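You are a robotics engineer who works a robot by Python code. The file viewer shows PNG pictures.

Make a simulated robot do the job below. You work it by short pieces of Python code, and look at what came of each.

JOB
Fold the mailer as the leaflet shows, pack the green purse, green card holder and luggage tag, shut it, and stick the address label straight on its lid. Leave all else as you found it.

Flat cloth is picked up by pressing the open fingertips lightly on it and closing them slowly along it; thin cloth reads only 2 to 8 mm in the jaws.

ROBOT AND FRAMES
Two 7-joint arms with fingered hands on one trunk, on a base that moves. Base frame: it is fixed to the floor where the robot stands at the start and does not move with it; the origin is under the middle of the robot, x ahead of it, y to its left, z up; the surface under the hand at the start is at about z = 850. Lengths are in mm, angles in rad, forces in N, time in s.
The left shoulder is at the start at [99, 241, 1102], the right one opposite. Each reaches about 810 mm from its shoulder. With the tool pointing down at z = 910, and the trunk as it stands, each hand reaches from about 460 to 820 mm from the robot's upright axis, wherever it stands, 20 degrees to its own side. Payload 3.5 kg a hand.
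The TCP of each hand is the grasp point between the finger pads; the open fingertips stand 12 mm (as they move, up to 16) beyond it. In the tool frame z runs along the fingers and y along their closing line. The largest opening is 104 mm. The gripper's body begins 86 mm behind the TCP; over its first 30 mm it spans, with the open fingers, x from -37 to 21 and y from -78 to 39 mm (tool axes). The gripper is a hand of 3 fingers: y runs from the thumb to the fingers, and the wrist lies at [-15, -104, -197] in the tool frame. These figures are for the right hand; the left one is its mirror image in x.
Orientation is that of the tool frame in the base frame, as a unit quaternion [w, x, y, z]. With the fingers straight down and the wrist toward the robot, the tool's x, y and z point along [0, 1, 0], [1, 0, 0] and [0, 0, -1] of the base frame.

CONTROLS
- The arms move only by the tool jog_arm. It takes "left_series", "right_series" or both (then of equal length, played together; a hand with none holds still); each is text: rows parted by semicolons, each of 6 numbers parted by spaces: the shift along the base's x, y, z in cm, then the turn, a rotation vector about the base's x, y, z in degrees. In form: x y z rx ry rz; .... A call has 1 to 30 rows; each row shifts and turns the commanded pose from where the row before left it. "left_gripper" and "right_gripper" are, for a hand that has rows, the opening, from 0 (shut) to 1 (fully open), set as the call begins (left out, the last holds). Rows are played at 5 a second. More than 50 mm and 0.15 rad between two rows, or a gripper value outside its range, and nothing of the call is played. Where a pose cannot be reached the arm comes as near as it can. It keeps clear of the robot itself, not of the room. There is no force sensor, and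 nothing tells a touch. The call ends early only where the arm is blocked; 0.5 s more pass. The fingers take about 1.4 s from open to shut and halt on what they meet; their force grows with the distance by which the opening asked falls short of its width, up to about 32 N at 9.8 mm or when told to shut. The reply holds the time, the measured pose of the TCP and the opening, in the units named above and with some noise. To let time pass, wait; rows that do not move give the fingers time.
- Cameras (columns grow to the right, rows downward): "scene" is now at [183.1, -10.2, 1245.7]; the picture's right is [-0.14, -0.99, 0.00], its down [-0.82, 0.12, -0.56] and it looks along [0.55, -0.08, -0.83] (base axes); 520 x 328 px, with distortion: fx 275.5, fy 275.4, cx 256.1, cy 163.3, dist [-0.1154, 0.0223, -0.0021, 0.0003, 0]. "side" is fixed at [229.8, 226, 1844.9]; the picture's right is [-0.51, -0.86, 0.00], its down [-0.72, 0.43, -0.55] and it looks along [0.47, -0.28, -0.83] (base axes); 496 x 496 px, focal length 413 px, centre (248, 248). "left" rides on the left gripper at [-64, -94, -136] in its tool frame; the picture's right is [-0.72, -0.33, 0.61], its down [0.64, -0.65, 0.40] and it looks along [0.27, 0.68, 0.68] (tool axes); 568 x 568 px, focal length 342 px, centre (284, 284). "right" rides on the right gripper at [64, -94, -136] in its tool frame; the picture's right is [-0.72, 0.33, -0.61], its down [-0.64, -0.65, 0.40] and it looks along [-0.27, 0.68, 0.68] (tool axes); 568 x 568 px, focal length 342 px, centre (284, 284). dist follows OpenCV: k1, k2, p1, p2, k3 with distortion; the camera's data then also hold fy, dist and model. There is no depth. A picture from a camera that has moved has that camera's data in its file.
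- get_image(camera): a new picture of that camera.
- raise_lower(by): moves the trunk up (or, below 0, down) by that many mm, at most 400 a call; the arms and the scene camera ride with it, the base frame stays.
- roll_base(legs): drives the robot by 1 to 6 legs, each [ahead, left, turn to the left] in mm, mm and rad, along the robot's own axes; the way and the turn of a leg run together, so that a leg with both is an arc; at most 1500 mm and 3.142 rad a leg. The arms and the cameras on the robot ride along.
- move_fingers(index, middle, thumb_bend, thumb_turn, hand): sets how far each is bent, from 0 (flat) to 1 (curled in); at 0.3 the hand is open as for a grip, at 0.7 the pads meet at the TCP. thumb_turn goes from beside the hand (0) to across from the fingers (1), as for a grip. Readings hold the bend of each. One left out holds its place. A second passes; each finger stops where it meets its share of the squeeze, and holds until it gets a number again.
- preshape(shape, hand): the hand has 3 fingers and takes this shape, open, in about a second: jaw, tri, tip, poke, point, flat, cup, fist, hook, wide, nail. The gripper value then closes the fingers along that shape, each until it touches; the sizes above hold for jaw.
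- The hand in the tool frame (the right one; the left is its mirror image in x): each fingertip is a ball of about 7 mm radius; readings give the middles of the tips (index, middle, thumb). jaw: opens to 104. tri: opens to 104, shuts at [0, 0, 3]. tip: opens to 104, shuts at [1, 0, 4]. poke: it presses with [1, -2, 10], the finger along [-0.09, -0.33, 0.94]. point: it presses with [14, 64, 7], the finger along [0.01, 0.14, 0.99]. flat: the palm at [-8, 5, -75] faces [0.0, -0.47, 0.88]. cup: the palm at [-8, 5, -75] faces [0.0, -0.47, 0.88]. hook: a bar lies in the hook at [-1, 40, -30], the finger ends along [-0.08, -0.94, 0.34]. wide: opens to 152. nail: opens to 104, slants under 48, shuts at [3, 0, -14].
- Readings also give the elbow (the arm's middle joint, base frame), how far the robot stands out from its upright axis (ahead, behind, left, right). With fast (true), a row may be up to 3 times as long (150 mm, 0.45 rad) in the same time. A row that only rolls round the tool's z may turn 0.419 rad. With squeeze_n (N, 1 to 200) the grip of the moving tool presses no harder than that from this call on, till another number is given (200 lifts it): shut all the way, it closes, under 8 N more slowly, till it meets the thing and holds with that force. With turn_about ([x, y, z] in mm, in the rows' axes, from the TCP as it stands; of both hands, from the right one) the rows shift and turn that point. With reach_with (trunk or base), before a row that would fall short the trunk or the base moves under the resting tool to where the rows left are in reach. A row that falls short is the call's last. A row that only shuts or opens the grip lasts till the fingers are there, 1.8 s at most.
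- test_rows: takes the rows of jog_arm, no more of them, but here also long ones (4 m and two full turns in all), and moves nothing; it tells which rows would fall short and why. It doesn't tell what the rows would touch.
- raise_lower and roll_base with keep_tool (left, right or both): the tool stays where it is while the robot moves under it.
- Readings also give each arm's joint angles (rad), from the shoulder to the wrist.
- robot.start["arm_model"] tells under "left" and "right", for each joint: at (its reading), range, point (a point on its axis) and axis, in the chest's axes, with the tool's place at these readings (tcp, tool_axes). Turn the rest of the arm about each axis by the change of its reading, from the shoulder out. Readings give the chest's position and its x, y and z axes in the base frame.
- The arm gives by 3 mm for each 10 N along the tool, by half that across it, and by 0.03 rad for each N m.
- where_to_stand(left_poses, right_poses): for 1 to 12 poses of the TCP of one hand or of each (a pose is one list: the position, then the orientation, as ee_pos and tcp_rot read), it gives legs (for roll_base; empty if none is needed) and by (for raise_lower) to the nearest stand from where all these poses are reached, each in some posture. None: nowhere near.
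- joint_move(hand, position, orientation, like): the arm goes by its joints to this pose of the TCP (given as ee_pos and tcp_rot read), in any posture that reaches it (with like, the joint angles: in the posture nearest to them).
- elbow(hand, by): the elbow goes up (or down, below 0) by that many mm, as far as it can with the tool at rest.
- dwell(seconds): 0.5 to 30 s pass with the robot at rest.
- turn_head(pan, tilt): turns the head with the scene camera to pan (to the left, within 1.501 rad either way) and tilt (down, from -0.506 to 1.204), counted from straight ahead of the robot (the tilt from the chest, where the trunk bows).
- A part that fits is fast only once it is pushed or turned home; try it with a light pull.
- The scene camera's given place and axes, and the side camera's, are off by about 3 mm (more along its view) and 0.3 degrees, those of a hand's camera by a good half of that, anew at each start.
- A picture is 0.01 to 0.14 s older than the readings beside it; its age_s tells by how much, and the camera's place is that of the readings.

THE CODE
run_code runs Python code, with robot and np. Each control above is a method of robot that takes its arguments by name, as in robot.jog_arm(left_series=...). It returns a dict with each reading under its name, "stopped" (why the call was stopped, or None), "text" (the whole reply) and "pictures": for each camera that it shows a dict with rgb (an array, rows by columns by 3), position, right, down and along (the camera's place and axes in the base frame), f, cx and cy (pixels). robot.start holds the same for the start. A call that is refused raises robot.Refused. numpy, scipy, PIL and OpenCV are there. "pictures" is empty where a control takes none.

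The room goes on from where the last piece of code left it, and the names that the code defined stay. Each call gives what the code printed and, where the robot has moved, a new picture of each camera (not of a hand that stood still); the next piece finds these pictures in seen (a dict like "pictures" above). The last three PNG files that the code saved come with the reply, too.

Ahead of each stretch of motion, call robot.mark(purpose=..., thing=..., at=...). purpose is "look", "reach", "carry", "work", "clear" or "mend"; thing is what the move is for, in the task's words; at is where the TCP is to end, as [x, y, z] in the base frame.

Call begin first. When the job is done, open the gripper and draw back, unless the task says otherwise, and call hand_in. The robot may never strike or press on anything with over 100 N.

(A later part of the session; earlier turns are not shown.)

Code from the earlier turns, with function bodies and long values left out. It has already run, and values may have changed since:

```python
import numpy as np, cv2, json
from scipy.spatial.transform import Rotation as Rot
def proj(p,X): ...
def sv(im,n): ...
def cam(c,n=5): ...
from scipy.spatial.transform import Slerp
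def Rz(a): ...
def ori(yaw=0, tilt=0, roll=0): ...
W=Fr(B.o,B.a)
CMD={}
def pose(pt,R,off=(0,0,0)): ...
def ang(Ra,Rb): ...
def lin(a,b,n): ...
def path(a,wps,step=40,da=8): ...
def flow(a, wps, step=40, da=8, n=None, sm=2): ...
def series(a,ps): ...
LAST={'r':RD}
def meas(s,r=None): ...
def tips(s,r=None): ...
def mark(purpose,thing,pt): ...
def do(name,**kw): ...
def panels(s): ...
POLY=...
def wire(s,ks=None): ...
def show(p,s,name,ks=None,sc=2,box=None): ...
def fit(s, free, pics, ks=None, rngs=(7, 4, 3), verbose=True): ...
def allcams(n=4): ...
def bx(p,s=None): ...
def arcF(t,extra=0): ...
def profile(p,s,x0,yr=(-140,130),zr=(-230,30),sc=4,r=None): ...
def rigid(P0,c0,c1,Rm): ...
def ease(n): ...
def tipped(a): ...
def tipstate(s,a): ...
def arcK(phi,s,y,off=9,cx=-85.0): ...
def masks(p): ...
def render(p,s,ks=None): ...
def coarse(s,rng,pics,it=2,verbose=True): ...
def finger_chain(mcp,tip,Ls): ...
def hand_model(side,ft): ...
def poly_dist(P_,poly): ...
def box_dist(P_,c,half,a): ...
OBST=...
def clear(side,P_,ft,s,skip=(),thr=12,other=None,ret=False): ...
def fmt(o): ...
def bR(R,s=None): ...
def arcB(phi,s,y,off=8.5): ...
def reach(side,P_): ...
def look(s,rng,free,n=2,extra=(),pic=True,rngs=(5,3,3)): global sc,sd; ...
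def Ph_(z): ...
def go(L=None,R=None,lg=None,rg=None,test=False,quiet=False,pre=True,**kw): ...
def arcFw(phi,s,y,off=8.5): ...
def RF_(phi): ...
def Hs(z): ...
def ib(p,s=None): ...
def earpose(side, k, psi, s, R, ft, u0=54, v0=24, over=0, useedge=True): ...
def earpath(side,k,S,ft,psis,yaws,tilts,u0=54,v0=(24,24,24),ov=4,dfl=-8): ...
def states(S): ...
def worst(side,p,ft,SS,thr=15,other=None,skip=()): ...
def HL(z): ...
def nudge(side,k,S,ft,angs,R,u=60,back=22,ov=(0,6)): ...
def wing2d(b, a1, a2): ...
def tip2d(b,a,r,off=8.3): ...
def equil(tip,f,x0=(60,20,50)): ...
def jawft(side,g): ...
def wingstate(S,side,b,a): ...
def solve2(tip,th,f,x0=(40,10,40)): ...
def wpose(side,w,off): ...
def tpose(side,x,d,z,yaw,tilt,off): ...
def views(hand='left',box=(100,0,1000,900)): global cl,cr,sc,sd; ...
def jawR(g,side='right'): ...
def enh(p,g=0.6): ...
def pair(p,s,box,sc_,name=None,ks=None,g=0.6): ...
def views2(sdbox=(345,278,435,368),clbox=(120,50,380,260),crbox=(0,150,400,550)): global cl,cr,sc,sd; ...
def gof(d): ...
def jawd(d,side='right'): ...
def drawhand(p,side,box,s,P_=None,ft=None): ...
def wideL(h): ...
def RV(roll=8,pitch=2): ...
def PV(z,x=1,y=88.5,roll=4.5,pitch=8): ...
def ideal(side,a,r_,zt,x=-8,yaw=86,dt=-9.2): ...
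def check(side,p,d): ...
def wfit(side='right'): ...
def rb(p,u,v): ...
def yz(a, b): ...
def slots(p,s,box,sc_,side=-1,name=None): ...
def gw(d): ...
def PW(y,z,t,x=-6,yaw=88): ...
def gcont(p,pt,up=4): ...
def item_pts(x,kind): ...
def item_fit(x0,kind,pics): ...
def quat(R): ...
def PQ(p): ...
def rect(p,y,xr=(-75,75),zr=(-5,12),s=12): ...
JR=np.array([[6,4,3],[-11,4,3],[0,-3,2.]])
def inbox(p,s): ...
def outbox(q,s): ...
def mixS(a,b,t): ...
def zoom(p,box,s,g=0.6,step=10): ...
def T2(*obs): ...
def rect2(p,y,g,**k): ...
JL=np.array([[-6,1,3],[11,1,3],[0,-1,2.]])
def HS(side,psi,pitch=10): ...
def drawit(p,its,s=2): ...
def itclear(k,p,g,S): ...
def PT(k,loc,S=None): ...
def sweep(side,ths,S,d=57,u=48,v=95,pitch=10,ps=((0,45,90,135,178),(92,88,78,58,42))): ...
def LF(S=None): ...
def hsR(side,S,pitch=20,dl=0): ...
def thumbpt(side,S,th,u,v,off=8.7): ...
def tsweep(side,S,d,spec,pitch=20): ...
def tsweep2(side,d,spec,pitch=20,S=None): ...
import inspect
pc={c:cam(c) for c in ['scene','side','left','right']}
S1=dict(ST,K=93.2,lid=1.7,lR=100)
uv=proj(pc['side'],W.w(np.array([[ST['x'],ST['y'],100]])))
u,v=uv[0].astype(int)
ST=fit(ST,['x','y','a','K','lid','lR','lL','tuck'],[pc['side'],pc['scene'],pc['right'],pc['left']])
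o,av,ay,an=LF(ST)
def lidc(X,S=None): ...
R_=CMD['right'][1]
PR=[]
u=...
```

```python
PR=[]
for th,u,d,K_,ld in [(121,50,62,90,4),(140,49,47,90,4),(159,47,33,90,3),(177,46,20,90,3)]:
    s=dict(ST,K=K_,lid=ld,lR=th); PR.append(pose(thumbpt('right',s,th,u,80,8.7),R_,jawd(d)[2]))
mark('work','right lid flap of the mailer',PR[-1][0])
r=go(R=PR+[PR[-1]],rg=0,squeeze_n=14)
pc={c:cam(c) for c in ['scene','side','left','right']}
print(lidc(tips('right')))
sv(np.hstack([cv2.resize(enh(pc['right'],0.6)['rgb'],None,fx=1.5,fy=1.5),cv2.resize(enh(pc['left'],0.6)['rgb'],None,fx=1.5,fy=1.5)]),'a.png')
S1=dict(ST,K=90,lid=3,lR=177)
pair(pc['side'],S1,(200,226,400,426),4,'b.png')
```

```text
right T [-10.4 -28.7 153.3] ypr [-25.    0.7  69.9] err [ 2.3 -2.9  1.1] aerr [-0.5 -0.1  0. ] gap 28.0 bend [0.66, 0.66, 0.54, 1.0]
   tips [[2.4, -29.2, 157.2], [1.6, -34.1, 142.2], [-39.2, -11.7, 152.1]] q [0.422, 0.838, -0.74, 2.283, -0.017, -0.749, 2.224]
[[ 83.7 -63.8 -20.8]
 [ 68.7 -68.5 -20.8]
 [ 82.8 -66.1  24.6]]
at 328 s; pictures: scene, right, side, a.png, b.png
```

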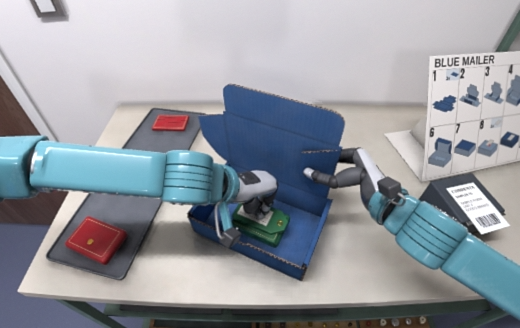

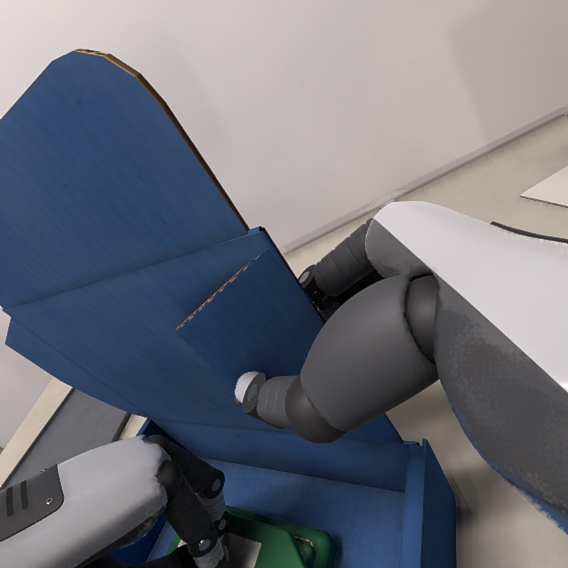

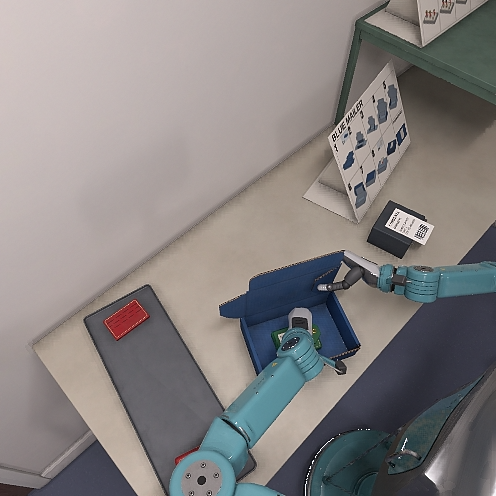

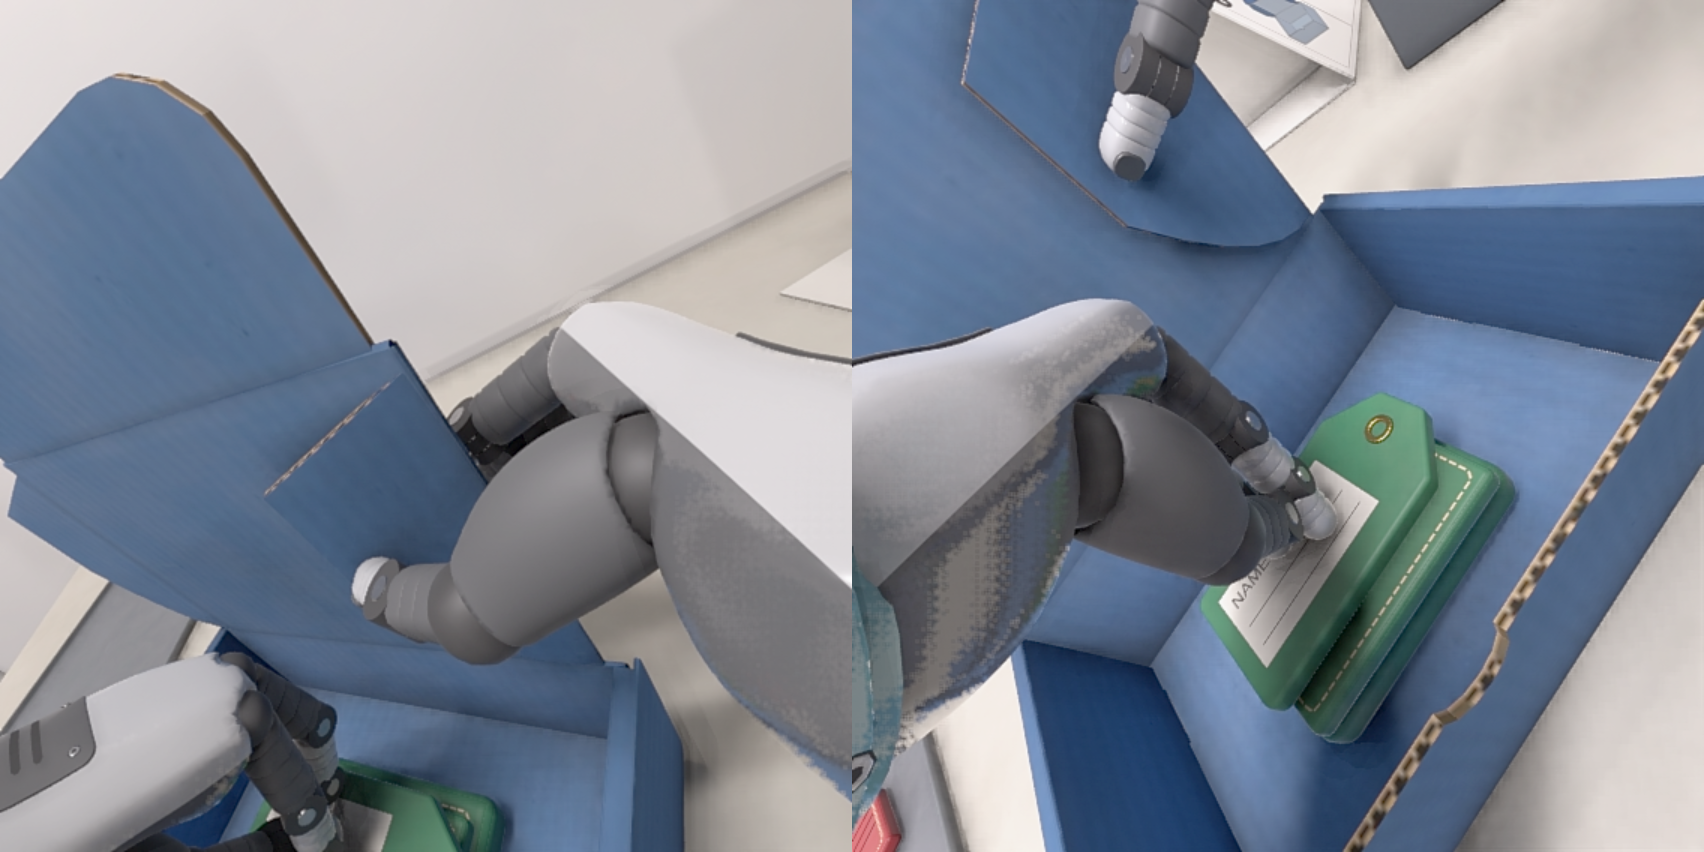

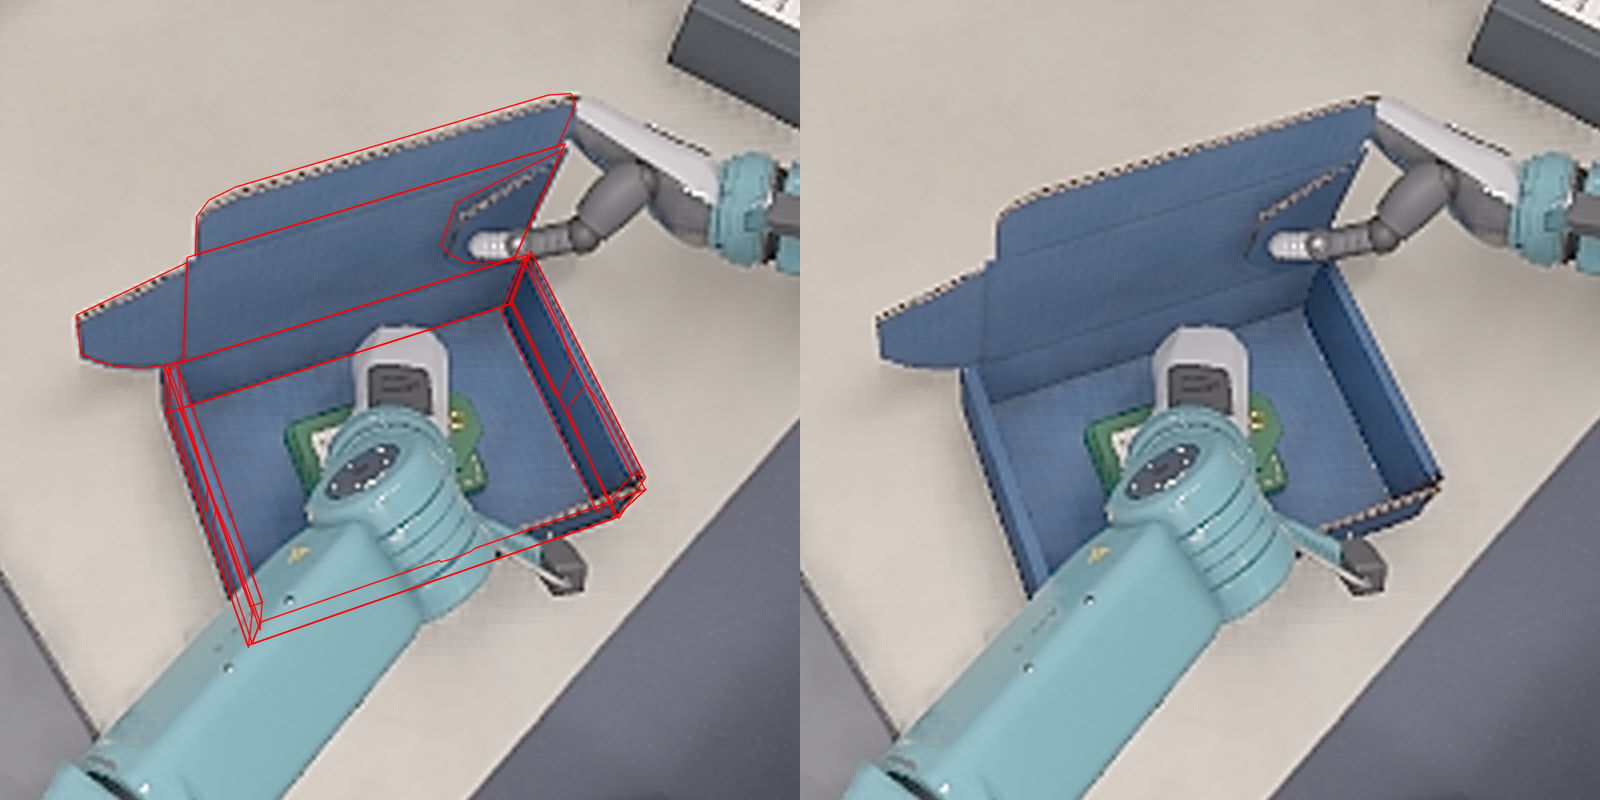

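```python
S1=fit(dict(ST,K=90,lid=3,lR=158),['x','y','a','K','lid','lL','tuck'],[pc['side'],pc['scene'],pc['right'],pc['left']])
# flap corners from L and R cameras
def hingeang(k,S,obs,rng):
    best=[]
    for th in rng:
        s=dict(S,**{k:th}); e=0
        for p,loc,(u,v) in obs:
            e+=np.sum((proj(p,W.w(PT(k,[*loc,0],s))[None])[0]-[u,v])**2)
        best.append(e)
    i=int(np.argmin(best)); return rng[i],np.sqrt(best[i]/len(obs)).round(1)
print(POLY['lR'])
sgn=np.sign(np.array(POLY['lR'])[:,1].sum())
obs=[(pc['right'],(62,122*sgn),(177,329)),(pc['left'],(62,122*sgn),((963-852)/1.5,83/1.5)),(pc['left'],(62,67*sgn),((1125-852)/1.5,227/1.5))]
print(hingeang('lR',S1,obs,np.arange(120,180,.5)))
for o_ in obs: print(hingeang('lR',S1,[o_],np.arange(120,180,.5)))
S1['lR']=hingeang('lR',S1,obs,np.arange(120,180,.5))[0]
print(lidc(tips('right'),S1), np.array(LAST['r']['right_fingertips']))
sv(np.hstack([show(enh(pc['right'],0.6),S1,None,sc=2),show(enh(pc['left'],0.6),S1,None,sc=2)]),'a.png')
print(LAST['r']['text'])
```

```text
710 medres 0.55 {'x': '-48.3+-0.1', 'y': '65.4+-0.1', 'a': '-25.9+-0.1', 'K': '92.1+-0.2', 'lid': '1.2+-0.4', 'lL': '1.7+-0.4', 'tuck': '0.2+-0.4'}
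[(0, 2.5), (12, 5), (25, 12), (40, 27), (53, 47), (62.2, 67), (62.2, 122.5), (0, 143.5)]
(np.float64(169.0), np.float64(3.5))
(np.float64(169.0), np.float64(1.5))
(np.float64(170.0), np.float64(5.4))
(np.float64(169.0), np.float64(2.3))
[[ 84.4 -63.  -17.7]
 [ 69.4 -67.8 -18.2]
 [ 81.9 -65.5  27.6]] [[  5.4  11.8   3.5]
 [-10.3  13.1   4.2]
 [  0.  -33.3   3.1]]
clock: 326.9
left_ee_pos: [487.4, -69.4, 901.5]
left_tcp_rot: [0.04, 0.885, 0.464, 0.019]
left_finger_gap: 0.2
left_shape: wide
left_bend: [0.73, 0.72, 0.76, 1.0]
left_fingertips: [[-6.1, -3.9, 0.8], [12.3, 0.8, 0.9], [3.2, 1.8, -0.5]]
left_joint angles: [1.501, 0.508, -1.78, 1.958, 0.717, -0.827, 0.939]
left_elbow: [290.9, 262.1, 1152.9]
right_ee_pos: [547.4, -154.9, 1003.3]
right_tcp_rot: [-0.36, 0.636, 0.518, 0.446]
right_finger_gap: 28.0
right_shape: jaw
right_bend: [0.66, 0.66, 0.54, 1.0]
right_fingertips: [[5.4, 11.8, 3.5], [-10.3, 13.1, 4.2], [0.0, -33.3, 3.1]]
right_joint angles: [0.422, 0.838, -0.74, 2.283, -0.017, -0.749, 2.224]
right_elbow: [300.7, -572.9, 1012.8]
right joints allow a turn about the tool's z of: [1.92, -5.934]
trunk travel left (down, up): [-310.0, 444.0]
robot x, y, heading: [52.4, -170.1, 0.243]
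stands out: [524.0, 240.0, 425.0, 526.0]
chest position: [91.9, -160.3, 1215.9]
chest axes: [[0.9646, 0.2358, -0.1182], [-0.2374, 0.9714, 0.0005], [0.115, 0.0276, 0.993]]
head pan, tilt: [0.0, 0.822]
at 328 s; pictures: none, as the robot has not moved
```

```python
r=robot.get_image(camera='right'); print(r['text'][:900]); print([k for k in r])
if 'right_fingertips' in r: LAST['r']=r; print(lidc(tips('right'),S1))
sv(zoom(enh(cam('left'),0.6),(100,0,330,200),4,1) if False else cv2.resize(enh(cam('left'),0.6)['rgb'][0:220,60:340],None,fx=4,fy=4,interpolation=cv2.INTER_CUBIC),'a.png')
```

```text
taken
['stopped', 'text', 'taken', 'pictures']
at 328 s; pictures: a.png
```

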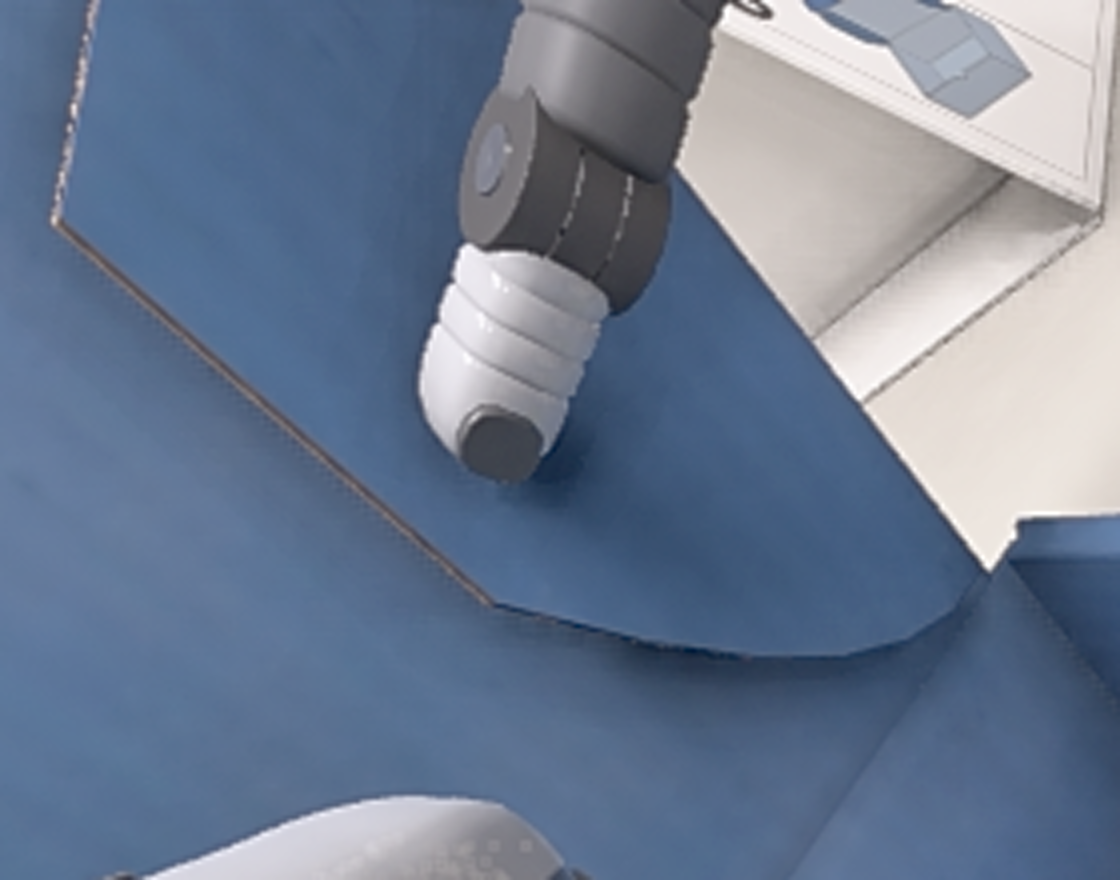

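```python
r=do('dwell',seconds=0.5); print(r['right_finger_gap'],r['right_fingertips'],lidc(tips('right'),S1),lidc(meas('right')[0],S1))
p2=cam('left'); p3=cam('right')
sv(np.hstack([show(enh(p3,0.6),S1,None,sc=2),show(enh(p2,0.6),S1,None,sc=2)]),'a.png')
```

```text
3.5 [[4.8, -2.8, 1.8], [-11.7, -0.4, 2.0], [-0.4, -20.6, 1.1]] [[ 85.7 -63.   -3.4]
 [ 70.  -68.4  -5. ]
 [ 82.  -65.5  14.6]] [[ 81.6 -66.3  -6. ]]
at 328 s; pictures: scene, right, side
```

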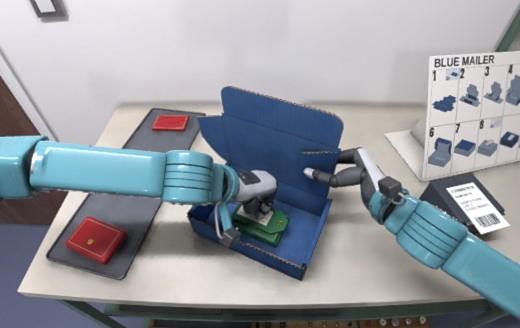

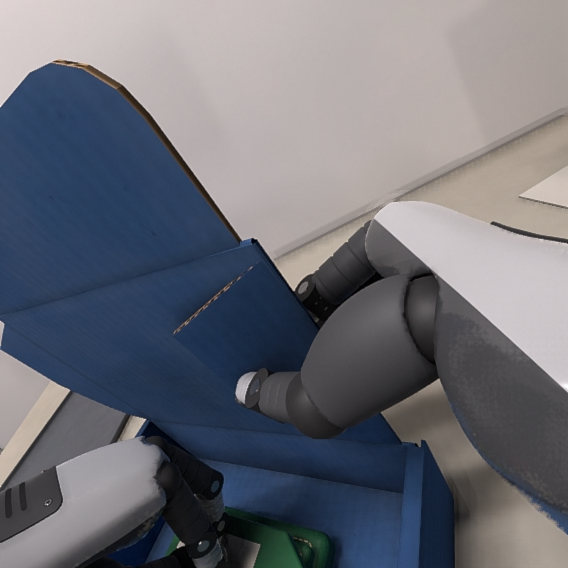

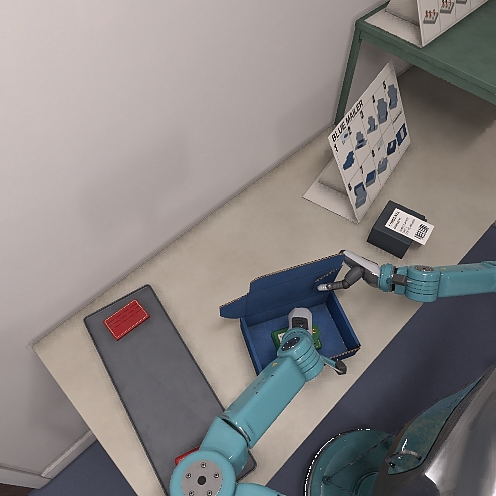

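```python
CMD['right']=meas('right')
pc={c:cam(c) for c in ['scene','side','left','right']}
S1=fit(dict(S1,lid=4,lR=177),['x','y','a','K','lid','lL','tuck'],[pc['side'],pc['scene'],pc['right'],pc['left']])
ST=dict(S1)
print(lidc(tips('right')),lidc(CMD['right'][0]))
R_=CMD['right'][1]
PR=[]
for th,u,d,K_,ld,of in [(172,45,26,91,3,8.7),(158,46,36,90,2,8.7),(138,48,50,89,1,8.7),(118,50,63,88,0,8.7),(98,50,66,87,0,9),(85,50,66,87,0,20)]:
    s=dict(ST,K=K_,lid=ld,lR=th); PR.append(pose(thumbpt('right',s,th,u,81,of),R_,jawd(d)[2]))
SB=dict(ST,K=88,lid=0,lR=88)
# right: out, up and over
Rh=ori(22,6,0)
c0=np.array([-48.3,66.5,0])
print(PR[-1][0], c0)
wR=[(outbox(np.array([5,-150,170]),ST) if False else PR[-1][0]+np.array([-35,-12,20]),None)]
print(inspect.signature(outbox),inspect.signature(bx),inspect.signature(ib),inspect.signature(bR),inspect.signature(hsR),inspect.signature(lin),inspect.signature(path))
print(bx(np.array([77,109.5,0]),ST), ib(CMD['right'][0],ST))
print(OBST)
for pitch in (20,30,40):
    sp=[(0,80,70,18,88,0,0),(0,52,70,13,88,0,0),(8,52,70,9,90,8,0),(20,52,70,9,90,12,0),(34,52,70,9.5,90,12,0),(50,52,70,8.7,90,10,0),(67,51,72,8.7,90,8,0),(84,50,76,8.7,89,6,0),(100,50,80,8.7,88,5,0),(140,49,80,8.7,90,4,0)]
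    TS=tsweep2('left',66,sp,pitch,SB)
    print(pitch,TS[0][0][0],robot.test_rows(left_series=series(CMD['left'],[(CMD['left'][0]+[0,0,120],CMD['left'][1])]+[q[0] for q in TS]))['text'].split('\n')[0][:300])
```

```text
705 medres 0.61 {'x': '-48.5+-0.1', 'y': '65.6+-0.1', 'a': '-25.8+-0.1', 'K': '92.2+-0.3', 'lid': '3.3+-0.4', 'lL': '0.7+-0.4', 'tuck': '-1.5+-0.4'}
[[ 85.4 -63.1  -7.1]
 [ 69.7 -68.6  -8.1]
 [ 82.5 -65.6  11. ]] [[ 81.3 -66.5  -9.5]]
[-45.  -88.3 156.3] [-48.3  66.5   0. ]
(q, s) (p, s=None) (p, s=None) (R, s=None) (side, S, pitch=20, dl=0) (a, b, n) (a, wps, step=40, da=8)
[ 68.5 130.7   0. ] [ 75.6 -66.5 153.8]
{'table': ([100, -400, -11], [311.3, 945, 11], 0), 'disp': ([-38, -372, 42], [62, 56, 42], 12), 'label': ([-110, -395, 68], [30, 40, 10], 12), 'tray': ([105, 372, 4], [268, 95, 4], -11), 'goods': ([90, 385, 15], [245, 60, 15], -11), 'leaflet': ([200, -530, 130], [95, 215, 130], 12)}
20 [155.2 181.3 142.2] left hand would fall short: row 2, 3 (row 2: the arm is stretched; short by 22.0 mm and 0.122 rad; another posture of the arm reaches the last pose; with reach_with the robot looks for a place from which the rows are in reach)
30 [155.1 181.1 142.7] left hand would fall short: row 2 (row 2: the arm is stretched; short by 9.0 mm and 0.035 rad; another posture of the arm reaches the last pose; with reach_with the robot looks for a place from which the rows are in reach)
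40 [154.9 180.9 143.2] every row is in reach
at 328 s; pictures: scene, side
```

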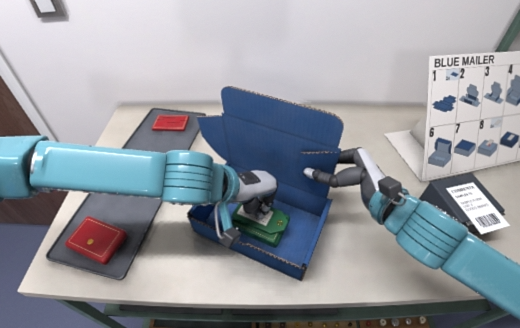

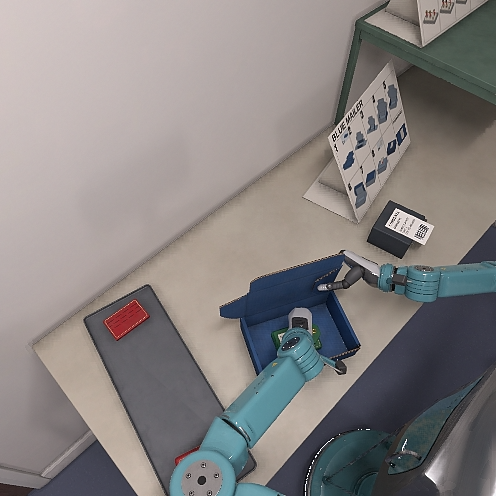

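```python
def B(x,y,z,S=None): return bx(np.array([x,y,z],float),S or ST)
def tsw(side,spec,S):
    out=[]; k='lR' if side=='right' else 'lL'
    for th,u,v,off,K_,ld,pit,d in spec:
        s=dict(S,K=K_,lid=ld,**{k:max(th,0)}); R_=hsR(side,dict(S,K=88,lid=2),pit,0)
        out.append((pose(thumbpt(side,s,th,u,v,off),R_,jawd(d,side)[2]),s,d))
    return out
Rh=ori(15,6,0); Ph=(np.array([-48.3,66.0,0]),Rh)
HOLD=pose(np.array([-48.3,66.0,50.5]),Rh,JR.mean(0))
spL=[(0,82,68,16,88,0,40,66),(0,52,68,13,88,0,40,66),(8,52,68,9,90,8,40,66),(20,52,69,9,90,12,39,66),(34,52,70,9.5,90,12,37,66),(50,52,70,8.7,90,10,35,66),(67,51,72,8.7,90,8,32,66),(84,50,76,8.7,89,6,29,66),(100,50,80,8.7,88,5,26,66),
     (121,50,80,8.7,90,4,24,62),(140,49,80,8.7,90,4,24,47),(159,47,80,8.7,90,3,24,33),(177,46,80,8.7,90,3,24,20)]
TS=tsw('left',spL,SB)
for P_,s,d in TS: print(s['lL'],ib(P_[0],ST).round(),fmt(clear('left',P_,jawd(d,'left'),s,thr=8,other=(HOLD,JR))))
print('hold',fmt(clear('right',HOLD,JR,SB,thr=25)))
# swap paths
Lm=meas('left')
Lw=[(Lm[0]+[0,0,45],Lm[1]),(B(-20,30,150),Lm[1]),(B(-5,130,160),Slerp([0,1],Rot.from_matrix([Lm[1],TS[0][0][1]]))(0.55).as_matrix()),(B(40,205,155),TS[0][0][1])]
PL=flow(Lm,Lw,step=45,da=8)
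Rw=[(B(10,-165,175),R_),(B(-35,-110,190),Slerp([0,1],Rot.from_matrix([R_,Rh]))(0.55).as_matrix()),(B(-15,-25,150),Rh)]
PR2=flow(PR[-1],Rw,step=45,da=8)
print(len(PR),len(PL),len(PR2), ang(Lm[1],TS[0][0][1]),ang(R_,Rh))
n0=4
PLa=[Lm]*n0+PL; PRa=PR+PR2
N=max(len(PLa),len(PRa)); PLa+= [PLa[-1]]*(N-len(PLa)); PRa+=[PRa[-1]]*(N-len(PRa))
for i in range(5,N): print(i,ib(PLa[i][0],ST).round(),ib(PRa[i][0],ST).round(),'L',fmt(clear('left',PLa[i],JL,SB,thr=20,other=(PRa[i],jawd(66)))),'R',fmt(clear('right',PRa[i],jawd(66),SB,thr=15)))
```

```text
0 [131. 194. 141.] 
0 [128. 164. 141.] lL/thumb:-7.7 lL/thtip:-6.7
8 [102. 165. 142.] lL/thumb:-6.1 lL/thtip:-5.1
20 [ 87. 164. 139.] lL/thumb:-2.0 lL/thtip:-1.2
34 [ 75. 161. 138.] lL/thtip:1.0 lL/thumb:2.1
50 [ 64. 153. 137.] lL/thtip:0.2 lL/thumb:5.0
67 [ 57. 140. 139.] lL/thtip:0.2
84 [ 56. 126. 145.] lL/thtip:0.2
100 [ 58. 113. 150.] lL/thtip:0.2 lid/idxtip:7.4 lid/midtip:7.4 lL/midtip:7.4 lL/idxtip:7.8
121 [ 55.  94. 150.] lL/thtip:0.2 lid/midtip:5.9 lid/idxtip:6.9
140 [ 57.  81. 150.] lid/midtip:0.1 lL/thtip:0.2 lid/idxtip:1.1
159 [ 64.  72. 152.] lid/midtip:-0.5 lL/thtip:0.2 lid/idxtip:0.3
177 [ 72.  67. 152.] lL/thtip:0.2 lid/midtip:0.4 lid/idxtip:1.2 lid/thtip:2.6 lL/midtip:2.6 lL/idxtip:3.7
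hold 
6 10 12 53.70173797573391 77.81686365607595
5 [-11.  22. 122.] [  70. -137.  156.] L  R lR/thtip:14.2
6 [-15.  41. 142.] [  38. -149.  166.] L  R 
7 [-14.  64. 152.] [  15. -154.  174.] L  R 
8 [-11.  88. 156.] [   0. -151.  178.] L  R 
9 [ -6. 113. 158.] [  -9. -142.  181.] L  R lR/idxtip:11.1
10 [  2. 137. 158.] [ -17. -133.  184.] L  R lR/idxtip:2.6 lR/index:8.0 lR/midtip:10.5
11 [ 13. 160. 158.] [ -24. -123.  186.] L  R lR/midtip:2.0 lR/middle:3.3 lR/index:3.8 lR/idxtip:3.8
12 [ 26. 182. 157.] [ -29. -111.  186.] L  R lR/middle:-4.9 lR/midtip:-3.9 lR/index:13.9 lR/idxtip:13.9
13 [ 40. 205. 155.] [-30. -96. 182.] L  R lR/middle:9.4 lR/midtip:13.3
14 [ 40. 205. 155.] [-28. -79. 175.] L  R 
15 [ 40. 205. 155.] [-24. -61. 167.] L  R 
16 [ 40. 205. 155.] [-19. -43. 159.] L  R 
17 [ 40. 205. 155.] [-15. -25. 150.] L  R
at 328 s; pictures: none, as the robot has not moved
```

```python
Rw=[(B(0,-170,175),R_),(B(-48,-120,190),Slerp([0,1],Rot.from_matrix([R_,Rh]))(0.55).as_matrix()),(B(-22,-30,150),Rh)]
PR2=flow(PR[-1],Rw,step=45,da=8)
PLa=[Lm]*n0+PL; PRa=PR+PR2
N=max(len(PLa),len(PRa)); PLa+= [PLa[-1]]*(N-len(PLa)); PRa+=[PRa[-1]]*(N-len(PRa))
for i in range(5,N): print(i,ib(PLa[i][0],ST).round(),ib(PRa[i][0],ST).round(),'L',fmt(clear('left',PLa[i],JL,SB,thr=20,other=(PRa[i],jawd(66)))),'R',fmt(clear('right',PRa[i],jawd(66),SB,thr=15)))
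n1=10
CMD['left']=(CMD['left'][0],CMD['left'][1])
# left holds still (keeps its press) for the first rows
PL1=[CMD['left']]*n0+[(q[0]+ (CMD['left'][0]-Lm[0])*[1,1,0],q[1]) for q in PL[:n1-n0]]
print(CMD['left'][0],Lm[0])
print(go(L=PL1,R=PRa[:n1],test=True))
```

```text
5 [-11.  22. 122.] [  70. -137.  156.] L  R lR/thtip:14.2
6 [-15.  41. 142.] [  35. -152.  166.] L  R 
7 [-14.  64. 152.] [   8. -160.  173.] L  R 
8 [-11.  88. 156.] [  -8. -158.  178.] L  R 
9 [ -6. 113. 158.] [ -19. -151.  181.] L  R 
10 [  2. 137. 158.] [ -27. -142.  183.] L  R 
11 [ 13. 160. 158.] [ -35. -132.  186.] L  R 
12 [ 26. 182. 157.] [ -41. -121.  186.] L  R lR/middle:8.3 lR/midtip:8.3
13 [ 40. 205. 155.] [ -42. -107.  183.] L  R lR/middle:7.4 lR/midtip:11.4
14 [ 40. 205. 155.] [-39. -89. 176.] L  R 
15 [ 40. 205. 155.] [-33. -69. 168.] L  R 
16 [ 40. 205. 155.] [-28. -50. 159.] L  R 
17 [ 40. 205. 155.] [-22. -30. 150.] L  R 
[-46.2  76.7  39. ] [-48.3  68.6  51.5]
right hand would fall short: row 8, 9, 10 (row 8: joint 4 at its end (1 is at the shoulder); short by 31.0 mm and 0.017 rad; the last pose is in reach with the trunk moved by 100.0 mm; with reach_with the robot looks for a place from which the rows are in reach)
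left fingertips at the last pose, as now bent (base frame): [[500.0, 42.0, 1007.0], [512.0, 56.0, 1000.0], [509.0, 47.0, 1005.0]]
right fingertips at the last pose, as now bent (base frame): [[436.0, -209.0, 1032.0], [438.0, -218.0, 1019.0], [418.0, -210.0, 1025.0]]
None
at 328 s; pictures: scene, side
```

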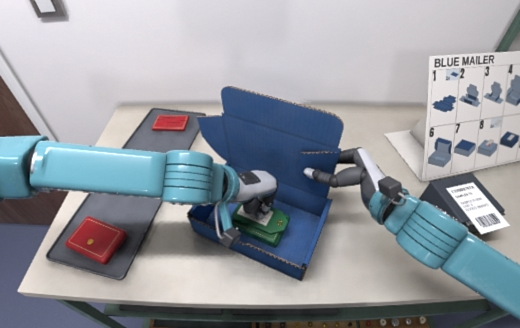

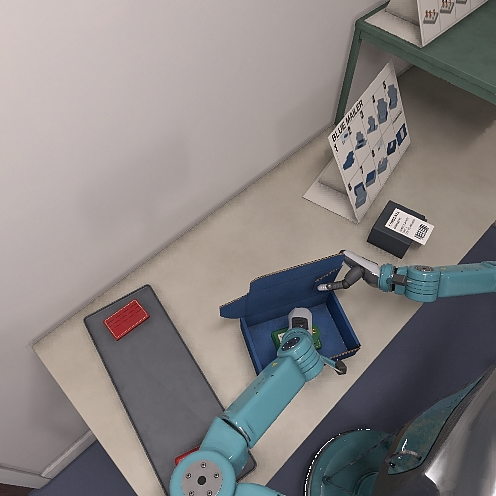

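```python
am=robot.start['arm_model']['right']; 
print(am.keys() if isinstance(am,dict) else am)
def shoulder(side,r=None):
    r=r or LAST['r']; m=robot.start['arm_model'][side]; J=m['joints'] if 'joints' in m else None
    C=np.array(r['chest axes'] if 'chest axes' in r else r['chest_axes']); c=np.array(r['chest position'] if 'chest position' in r else r['chest_position'])
    return W.l(c+np.array(J[1]['point'])@C)
print([ (j['range']) for j in am['joints']])
shR=shoulder('right'); shL=shoulder('left'); print(shR,shL)
def wd(side,P_):
    w=P_[0]+P_[1]@np.array([-15 if side=='right' else 15,-104,-197]); return np.linalg.norm(w-(shR if side=='right' else shL))
print(wd('right',meas('right')),[round(wd('right',q)) for q in PRa], wd('right',HOLD))
```

```text
dict_keys(['at', 'range', 'point', 'axis', 'slides', 'tcp', 'tool_axes'])
Traceback (most recent call last):
  File "code190", line 7, in <module>
    print([ (j['range']) for j in am['joints']])
                                  ~~^^^^^^^^^^
KeyError: 'joints'
at 328 s; pictures: none, as the robot has not moved
```

```python
print(am['range'])
def shoulder(side,r=None):
    r=r or LAST['r']; m=robot.start['arm_model'][side]
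    kc=[k for k in r if 'chest' in k]; C=np.array(r[[k for k in kc if 'axes' in k][0]]); c=np.array(r[[k for k in kc if 'pos' in k][0]])
    return W.l(c+np.array(m['point'][1])@C)
shR=shoulder('right'); shL=shoulder('left'); print(shR,shL)
def wd(side,P_):
    w=P_[0]+P_[1]@np.array([-15 if side=='right' else 15,-104,-197]); return np.linalg.norm(w-(shR if side=='right' else shL))
print(wd('right',meas('right')),[round(wd('right',q)) for q in PRa], wd('right',HOLD))
```

```text
[[-1.15192, 2.96706], [-0.40143, 2.56563], [-2.56563, 2.56563], [0.03491, 2.51327], [-2.86234, 2.86234], [-2.00713, 2.00713], [-3.00197, 3.00197]]
[-434.5 -166.1  363.4] [-434.1  314.9  363.7]
294.17533587787307 [288, 285, 280, 275, 270, 267, 232, 205, 185, 173, 165, 161, 165, 179, 202, 230, 260, 292] 349.75410431579246
at 328 s; pictures: none, as the robot has not moved
```

```python
from scipy.optimize import minimize
def minclear(side,P_,ft,s,other=None):
    c=clear(side,P_,ft,s,thr=40,other=other); return min(c.values()) if c else 40
def dseq(i,d0=66,d1=10): return max(d1,d0-14*max(0,i-0.7))
best=[]
for yh,rl in ((20,0),(30,0),(40,0),(25,15),(35,15)):
  Rh=ori(yh,4,rl); HOLD=pose(np.array([-48.3,66.0,50.5]),Rh,JR.mean(0)); E=(HOLD[0]+[0,0,45],Rh)
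  sl=Slerp([0,1],Rot.from_matrix([R_,Rh]))
  for w1,f1,y1,w2,f2,y2 in [((35,-150,175),0.3,25,(-10,-115,185),0.65,25),((45,-150,170),0.3,30,(-12,-125,170),0.6,35),((45,-145,160),0.25,30,(-12,-125,150),0.6,35),((50,-145,200),0.35,20,(25,-105,240),0.7,15),((35,-145,150),0.3,30,(-15,-115,140),0.65,30)]:
    wp=[(B(*w1),Rz(y1)@sl(f1).as_matrix()),(B(*w2),Rz(y2)@sl(f2).as_matrix()),(B(-12,-50,w2[2]*0.5+60),Rz(y2*0.3)@sl(0.9).as_matrix()),E]
    P_=flow(PR[-1],wp,step=45,da=8)
    print(yh,rl,w1,len(P_),'wd',round(min(wd('right',q) for q in P_)),'cl',min(minclear('right',q,jawd(dseq(i)),SB) for i,q in enumerate(P_[:-1])), 'holdcl',minclear('right',HOLD,JR,SB))
```

```text
20 0 (35, -150, 175) 13 wd 262 cl -6.6 holdcl 40
20 0 (45, -150, 170) 14 wd 272 cl -8.4 holdcl 40
20 0 (45, -145, 160) 14 wd 275 cl -9.2 holdcl 40
20 0 (50, -145, 200) 13 wd 269 cl 7.6 holdcl 40
20 0 (35, -145, 150) 14 wd 271 cl -9.0 holdcl 40
30 0 (35, -150, 175) 14 wd 272 cl -6.8 holdcl 27.9
30 0 (45, -150, 170) 15 wd 276 cl -5.2 holdcl 27.9
30 0 (45, -145, 160) 15 wd 277 cl -9.4 holdcl 27.9
30 0 (50, -145, 200) 14 wd 270 cl 6.9 holdcl 27.9
30 0 (35, -145, 150) 14 wd 277 cl -9.5 holdcl 27.9
40 0 (35, -150, 175) 14 wd 274 cl -7.6 holdcl 13.5
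40 0 (45, -150, 170) 15 wd 277 cl -5.7 holdcl 13.5
40 0 (45, -145, 160) 15 wd 278 cl -8.9 holdcl 13.5
40 0 (50, -145, 200) 14 wd 272 cl 6.4 holdcl 13.5
40 0 (35, -145, 150) 15 wd 277 cl -9.3 holdcl 13.5
25 15 (35, -150, 175) 12 wd 274 cl -4.2 holdcl -2.9
25 15 (45, -150, 170) 13 wd 277 cl -6.1 holdcl -2.9
25 15 (45, -145, 160) 13 wd 279 cl -8.6 holdcl -2.9
25 15 (50, -145, 200) 12 wd 272 cl 4.4 holdcl -2.9
25 15 (35, -145, 150) 13 wd 277 cl -10.0 holdcl -2.9
35 15 (35, -150, 175) 13 wd 275 cl -3.1 holdcl -19.9
35 15 (45, -150, 170) 14 wd 278 cl -7.2 holdcl -19.9
35 15 (45, -145, 160) 14 wd 279 cl -9.1 holdcl -19.9
35 15 (50, -145, 200) 13 wd 273 cl 4.5 holdcl -19.9
35 15 (35, -145, 150) 13 wd 279 cl -11.7 holdcl -19.9
at 328 s; pictures: none, as the robot has not moved
```

```python
Rh=ori(18,4,0); HOLD=pose(np.array([-48.3,66.0,50.5]),Rh,JR.mean(0)); E=(HOLD[0]+[0,0,35],Rh)
sl=Slerp([0,1],Rot.from_matrix([R_,Rh])); cand=[]
for w1,f1,y1,w2,f2,y2,w3 in [((40,-150,160),0.25,28,(-28,-128,165),0.55,35,(-28,-60,140)),((35,-152,160),0.25,30,(-35,-125,160),0.55,38,(-30,-55,135)),((50,-148,200),0.35,20,(18,-108,245),0.7,15,(-8,-45,190)),((45,-148,190),0.3,22,(-5,-115,220),0.65,25,(-18,-50,170))]:
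    wp=[(B(*w1),Rz(y1)@sl(f1).as_matrix()),(B(*w2),Rz(y2)@sl(f2).as_matrix()),(B(*w3),Rz(y2*0.4)@sl(0.88).as_matrix()),E]
    P_=flow(PR[-1],wp,step=45,da=8); cand.append(P_)
    print(w1,len(P_),'wd',round(min(wd('right',q) for q in P_)),'cl',[minclear('right',q,jawd(dseq(i)),SB) for i,q in enumerate(P_)])
```

```text
(40, -150, 160) 14 wd 258 cl [16.0, 11.3, 12.0, 14.4, 16.9, 16.4, 12.5, 1.3, -6.9, 7.5, 24.3, 33.6, 40, 40]
(35, -152, 160) 14 wd 261 cl [15.7, 11.4, 12.7, 15.5, 18.2, 17.8, 12.3, -0.2, -3.6, 9.4, 22.0, 31.5, 40, 40]
(50, -148, 200) 13 wd 265 cl [16.9, 12.0, 11.6, 13.2, 13.5, 12.0, 12.0, 13.2, 19.4, 38.5, 40, 40, 40]
(45, -148, 190) 13 wd 262 cl [16.1, 11.2, 11.4, 13.0, 13.3, 9.8, 5.3, 2.1, 12.5, 33.6, 40, 40, 40]
at 328 s; pictures: none, as the robot has not moved
```

```python
mark('clear','right lid flap of the mailer',PR[-1][0])
r=go(R=PR,rg=gof(66),squeeze_n=200)
pc={c:cam(c) for c in ['scene','side','left','right']}
S1=fit(dict(ST,K=88,lid=0,lR=90),['x','y','a','K','lid','lL','tuck','lR'],[pc['side'],pc['scene'],pc['right'],pc['left']])
sv(np.hstack([show(enh(pc['right'],0.6),S1,None,sc=2),show(enh(pc['left'],0.6),S1,None,sc=2)]),'a.png')
pair(pc['side'],S1,(200,226,400,426),4,'b.png');
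```

```text
right T [-44.7 -86.3 156.1] ypr [-25.2   0.5  69.9] err [ 0.3  2.  -0.2] aerr [0. 0. 0.] gap 53.7 bend [0.5, 0.5, 0.5, 1.0]
   tips [[-11.9, -96.2, 160.7], [-13.8, -100.9, 144.4], [-74.8, -68.7, 155.4]] q [0.183, 1.093, -0.559, 2.384, -0.07, -0.595, 2.388]
572 medres 0.57 {'x': '-48.5+-0.1', 'y': '65.5+-0.1', 'a': '-25.7+-0.1', 'K': '87.4+-0.6', 'lid': '-1.1+-0.8', 'lL': '16.1+-0.8', 'tuck': '-1.5+-15.0', 'lR': '91.3+-1.0'}
at 331 s; pictures: scene, right, side, b.png
```

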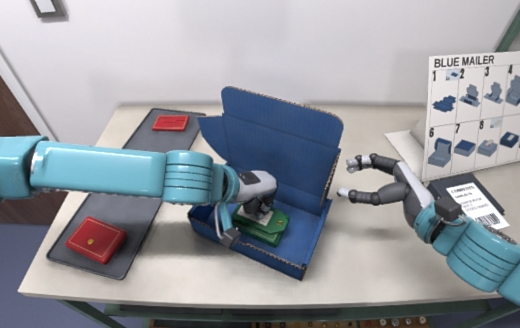

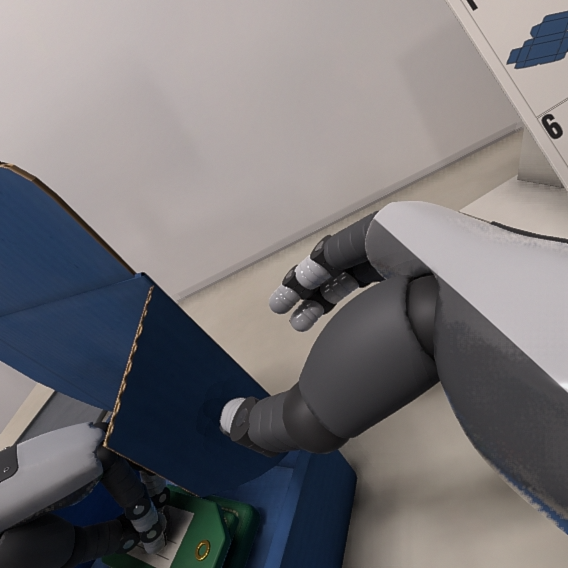

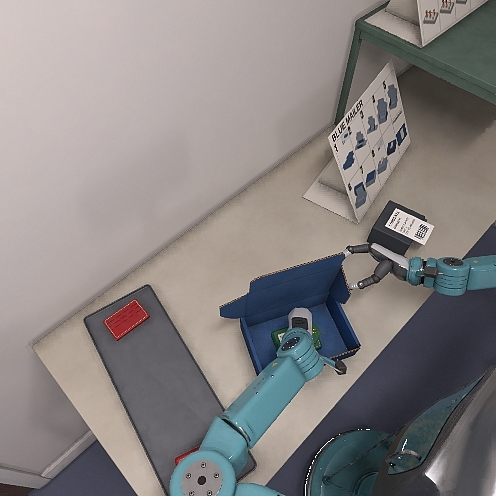

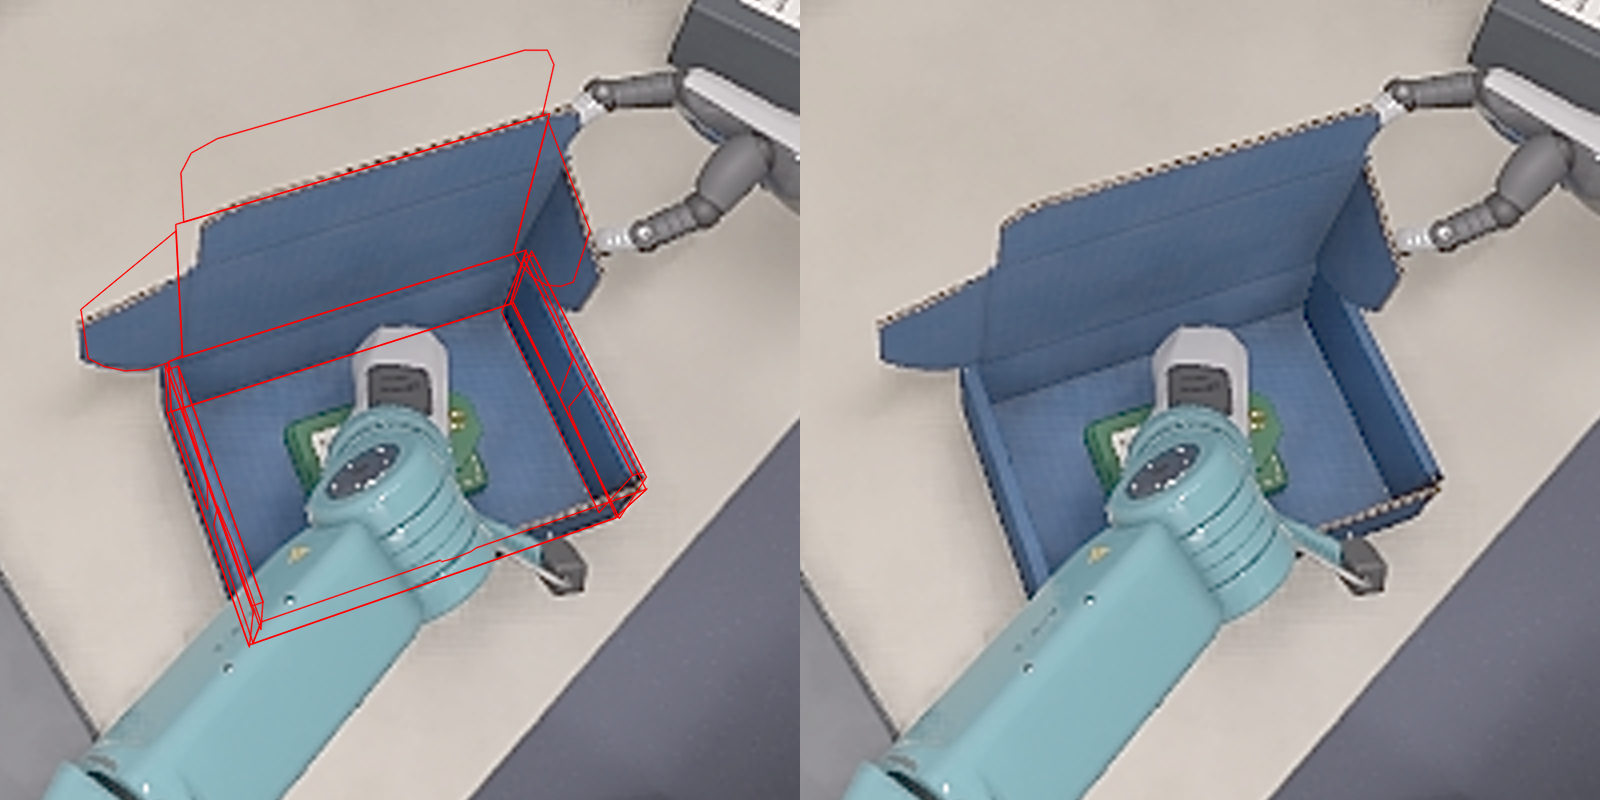

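```python
S1=fit(dict(ST,K=92,lid=3,lR=82,lL=1,tuck=0),['x','y','a','K','lid','lL','tuck','lR'],[pc['side'],pc['scene'],pc['right'],pc['left']])
obs=[(pc['right'],(62.2,122.5),(104,447))]
print(hingeang('lR',S1,obs,np.arange(60,110,.5)))
print(lidc(tips('right'),S1))
sv(np.hstack([show(enh(pc['right'],0.6),S1,None,sc=2),show(enh(pc['left'],0.6),S1,None,sc=2)]),'a.png')
sv(cv2.resize(enh(pc['left'],0.6)['rgb'][0:220,200:480],None,fx=4,fy=4,interpolation=cv2.INTER_CUBIC),'c.png')
pair(pc['side'],S1,(200,226,400,426),4,'b.png');
```

```text
664 medres 0.49 {'x': '-48.4+-0.1', 'y': '65.6+-0.1', 'a': '-25.8+-0.1', 'K': '91.5+-0.2', 'lid': '3.8+-0.3', 'lL': '1.4+-0.4', 'tuck': '-0.2+-0.4', 'lR': '92.0+-0.5'}
(np.float64(92.5), np.float64(1.7))
[[  85.8 -129.8  -36.4]
 [  69.5 -134.9  -35.3]
 [  86.7 -132.4   32.3]]
at 331 s; pictures: c.png, b.png
```

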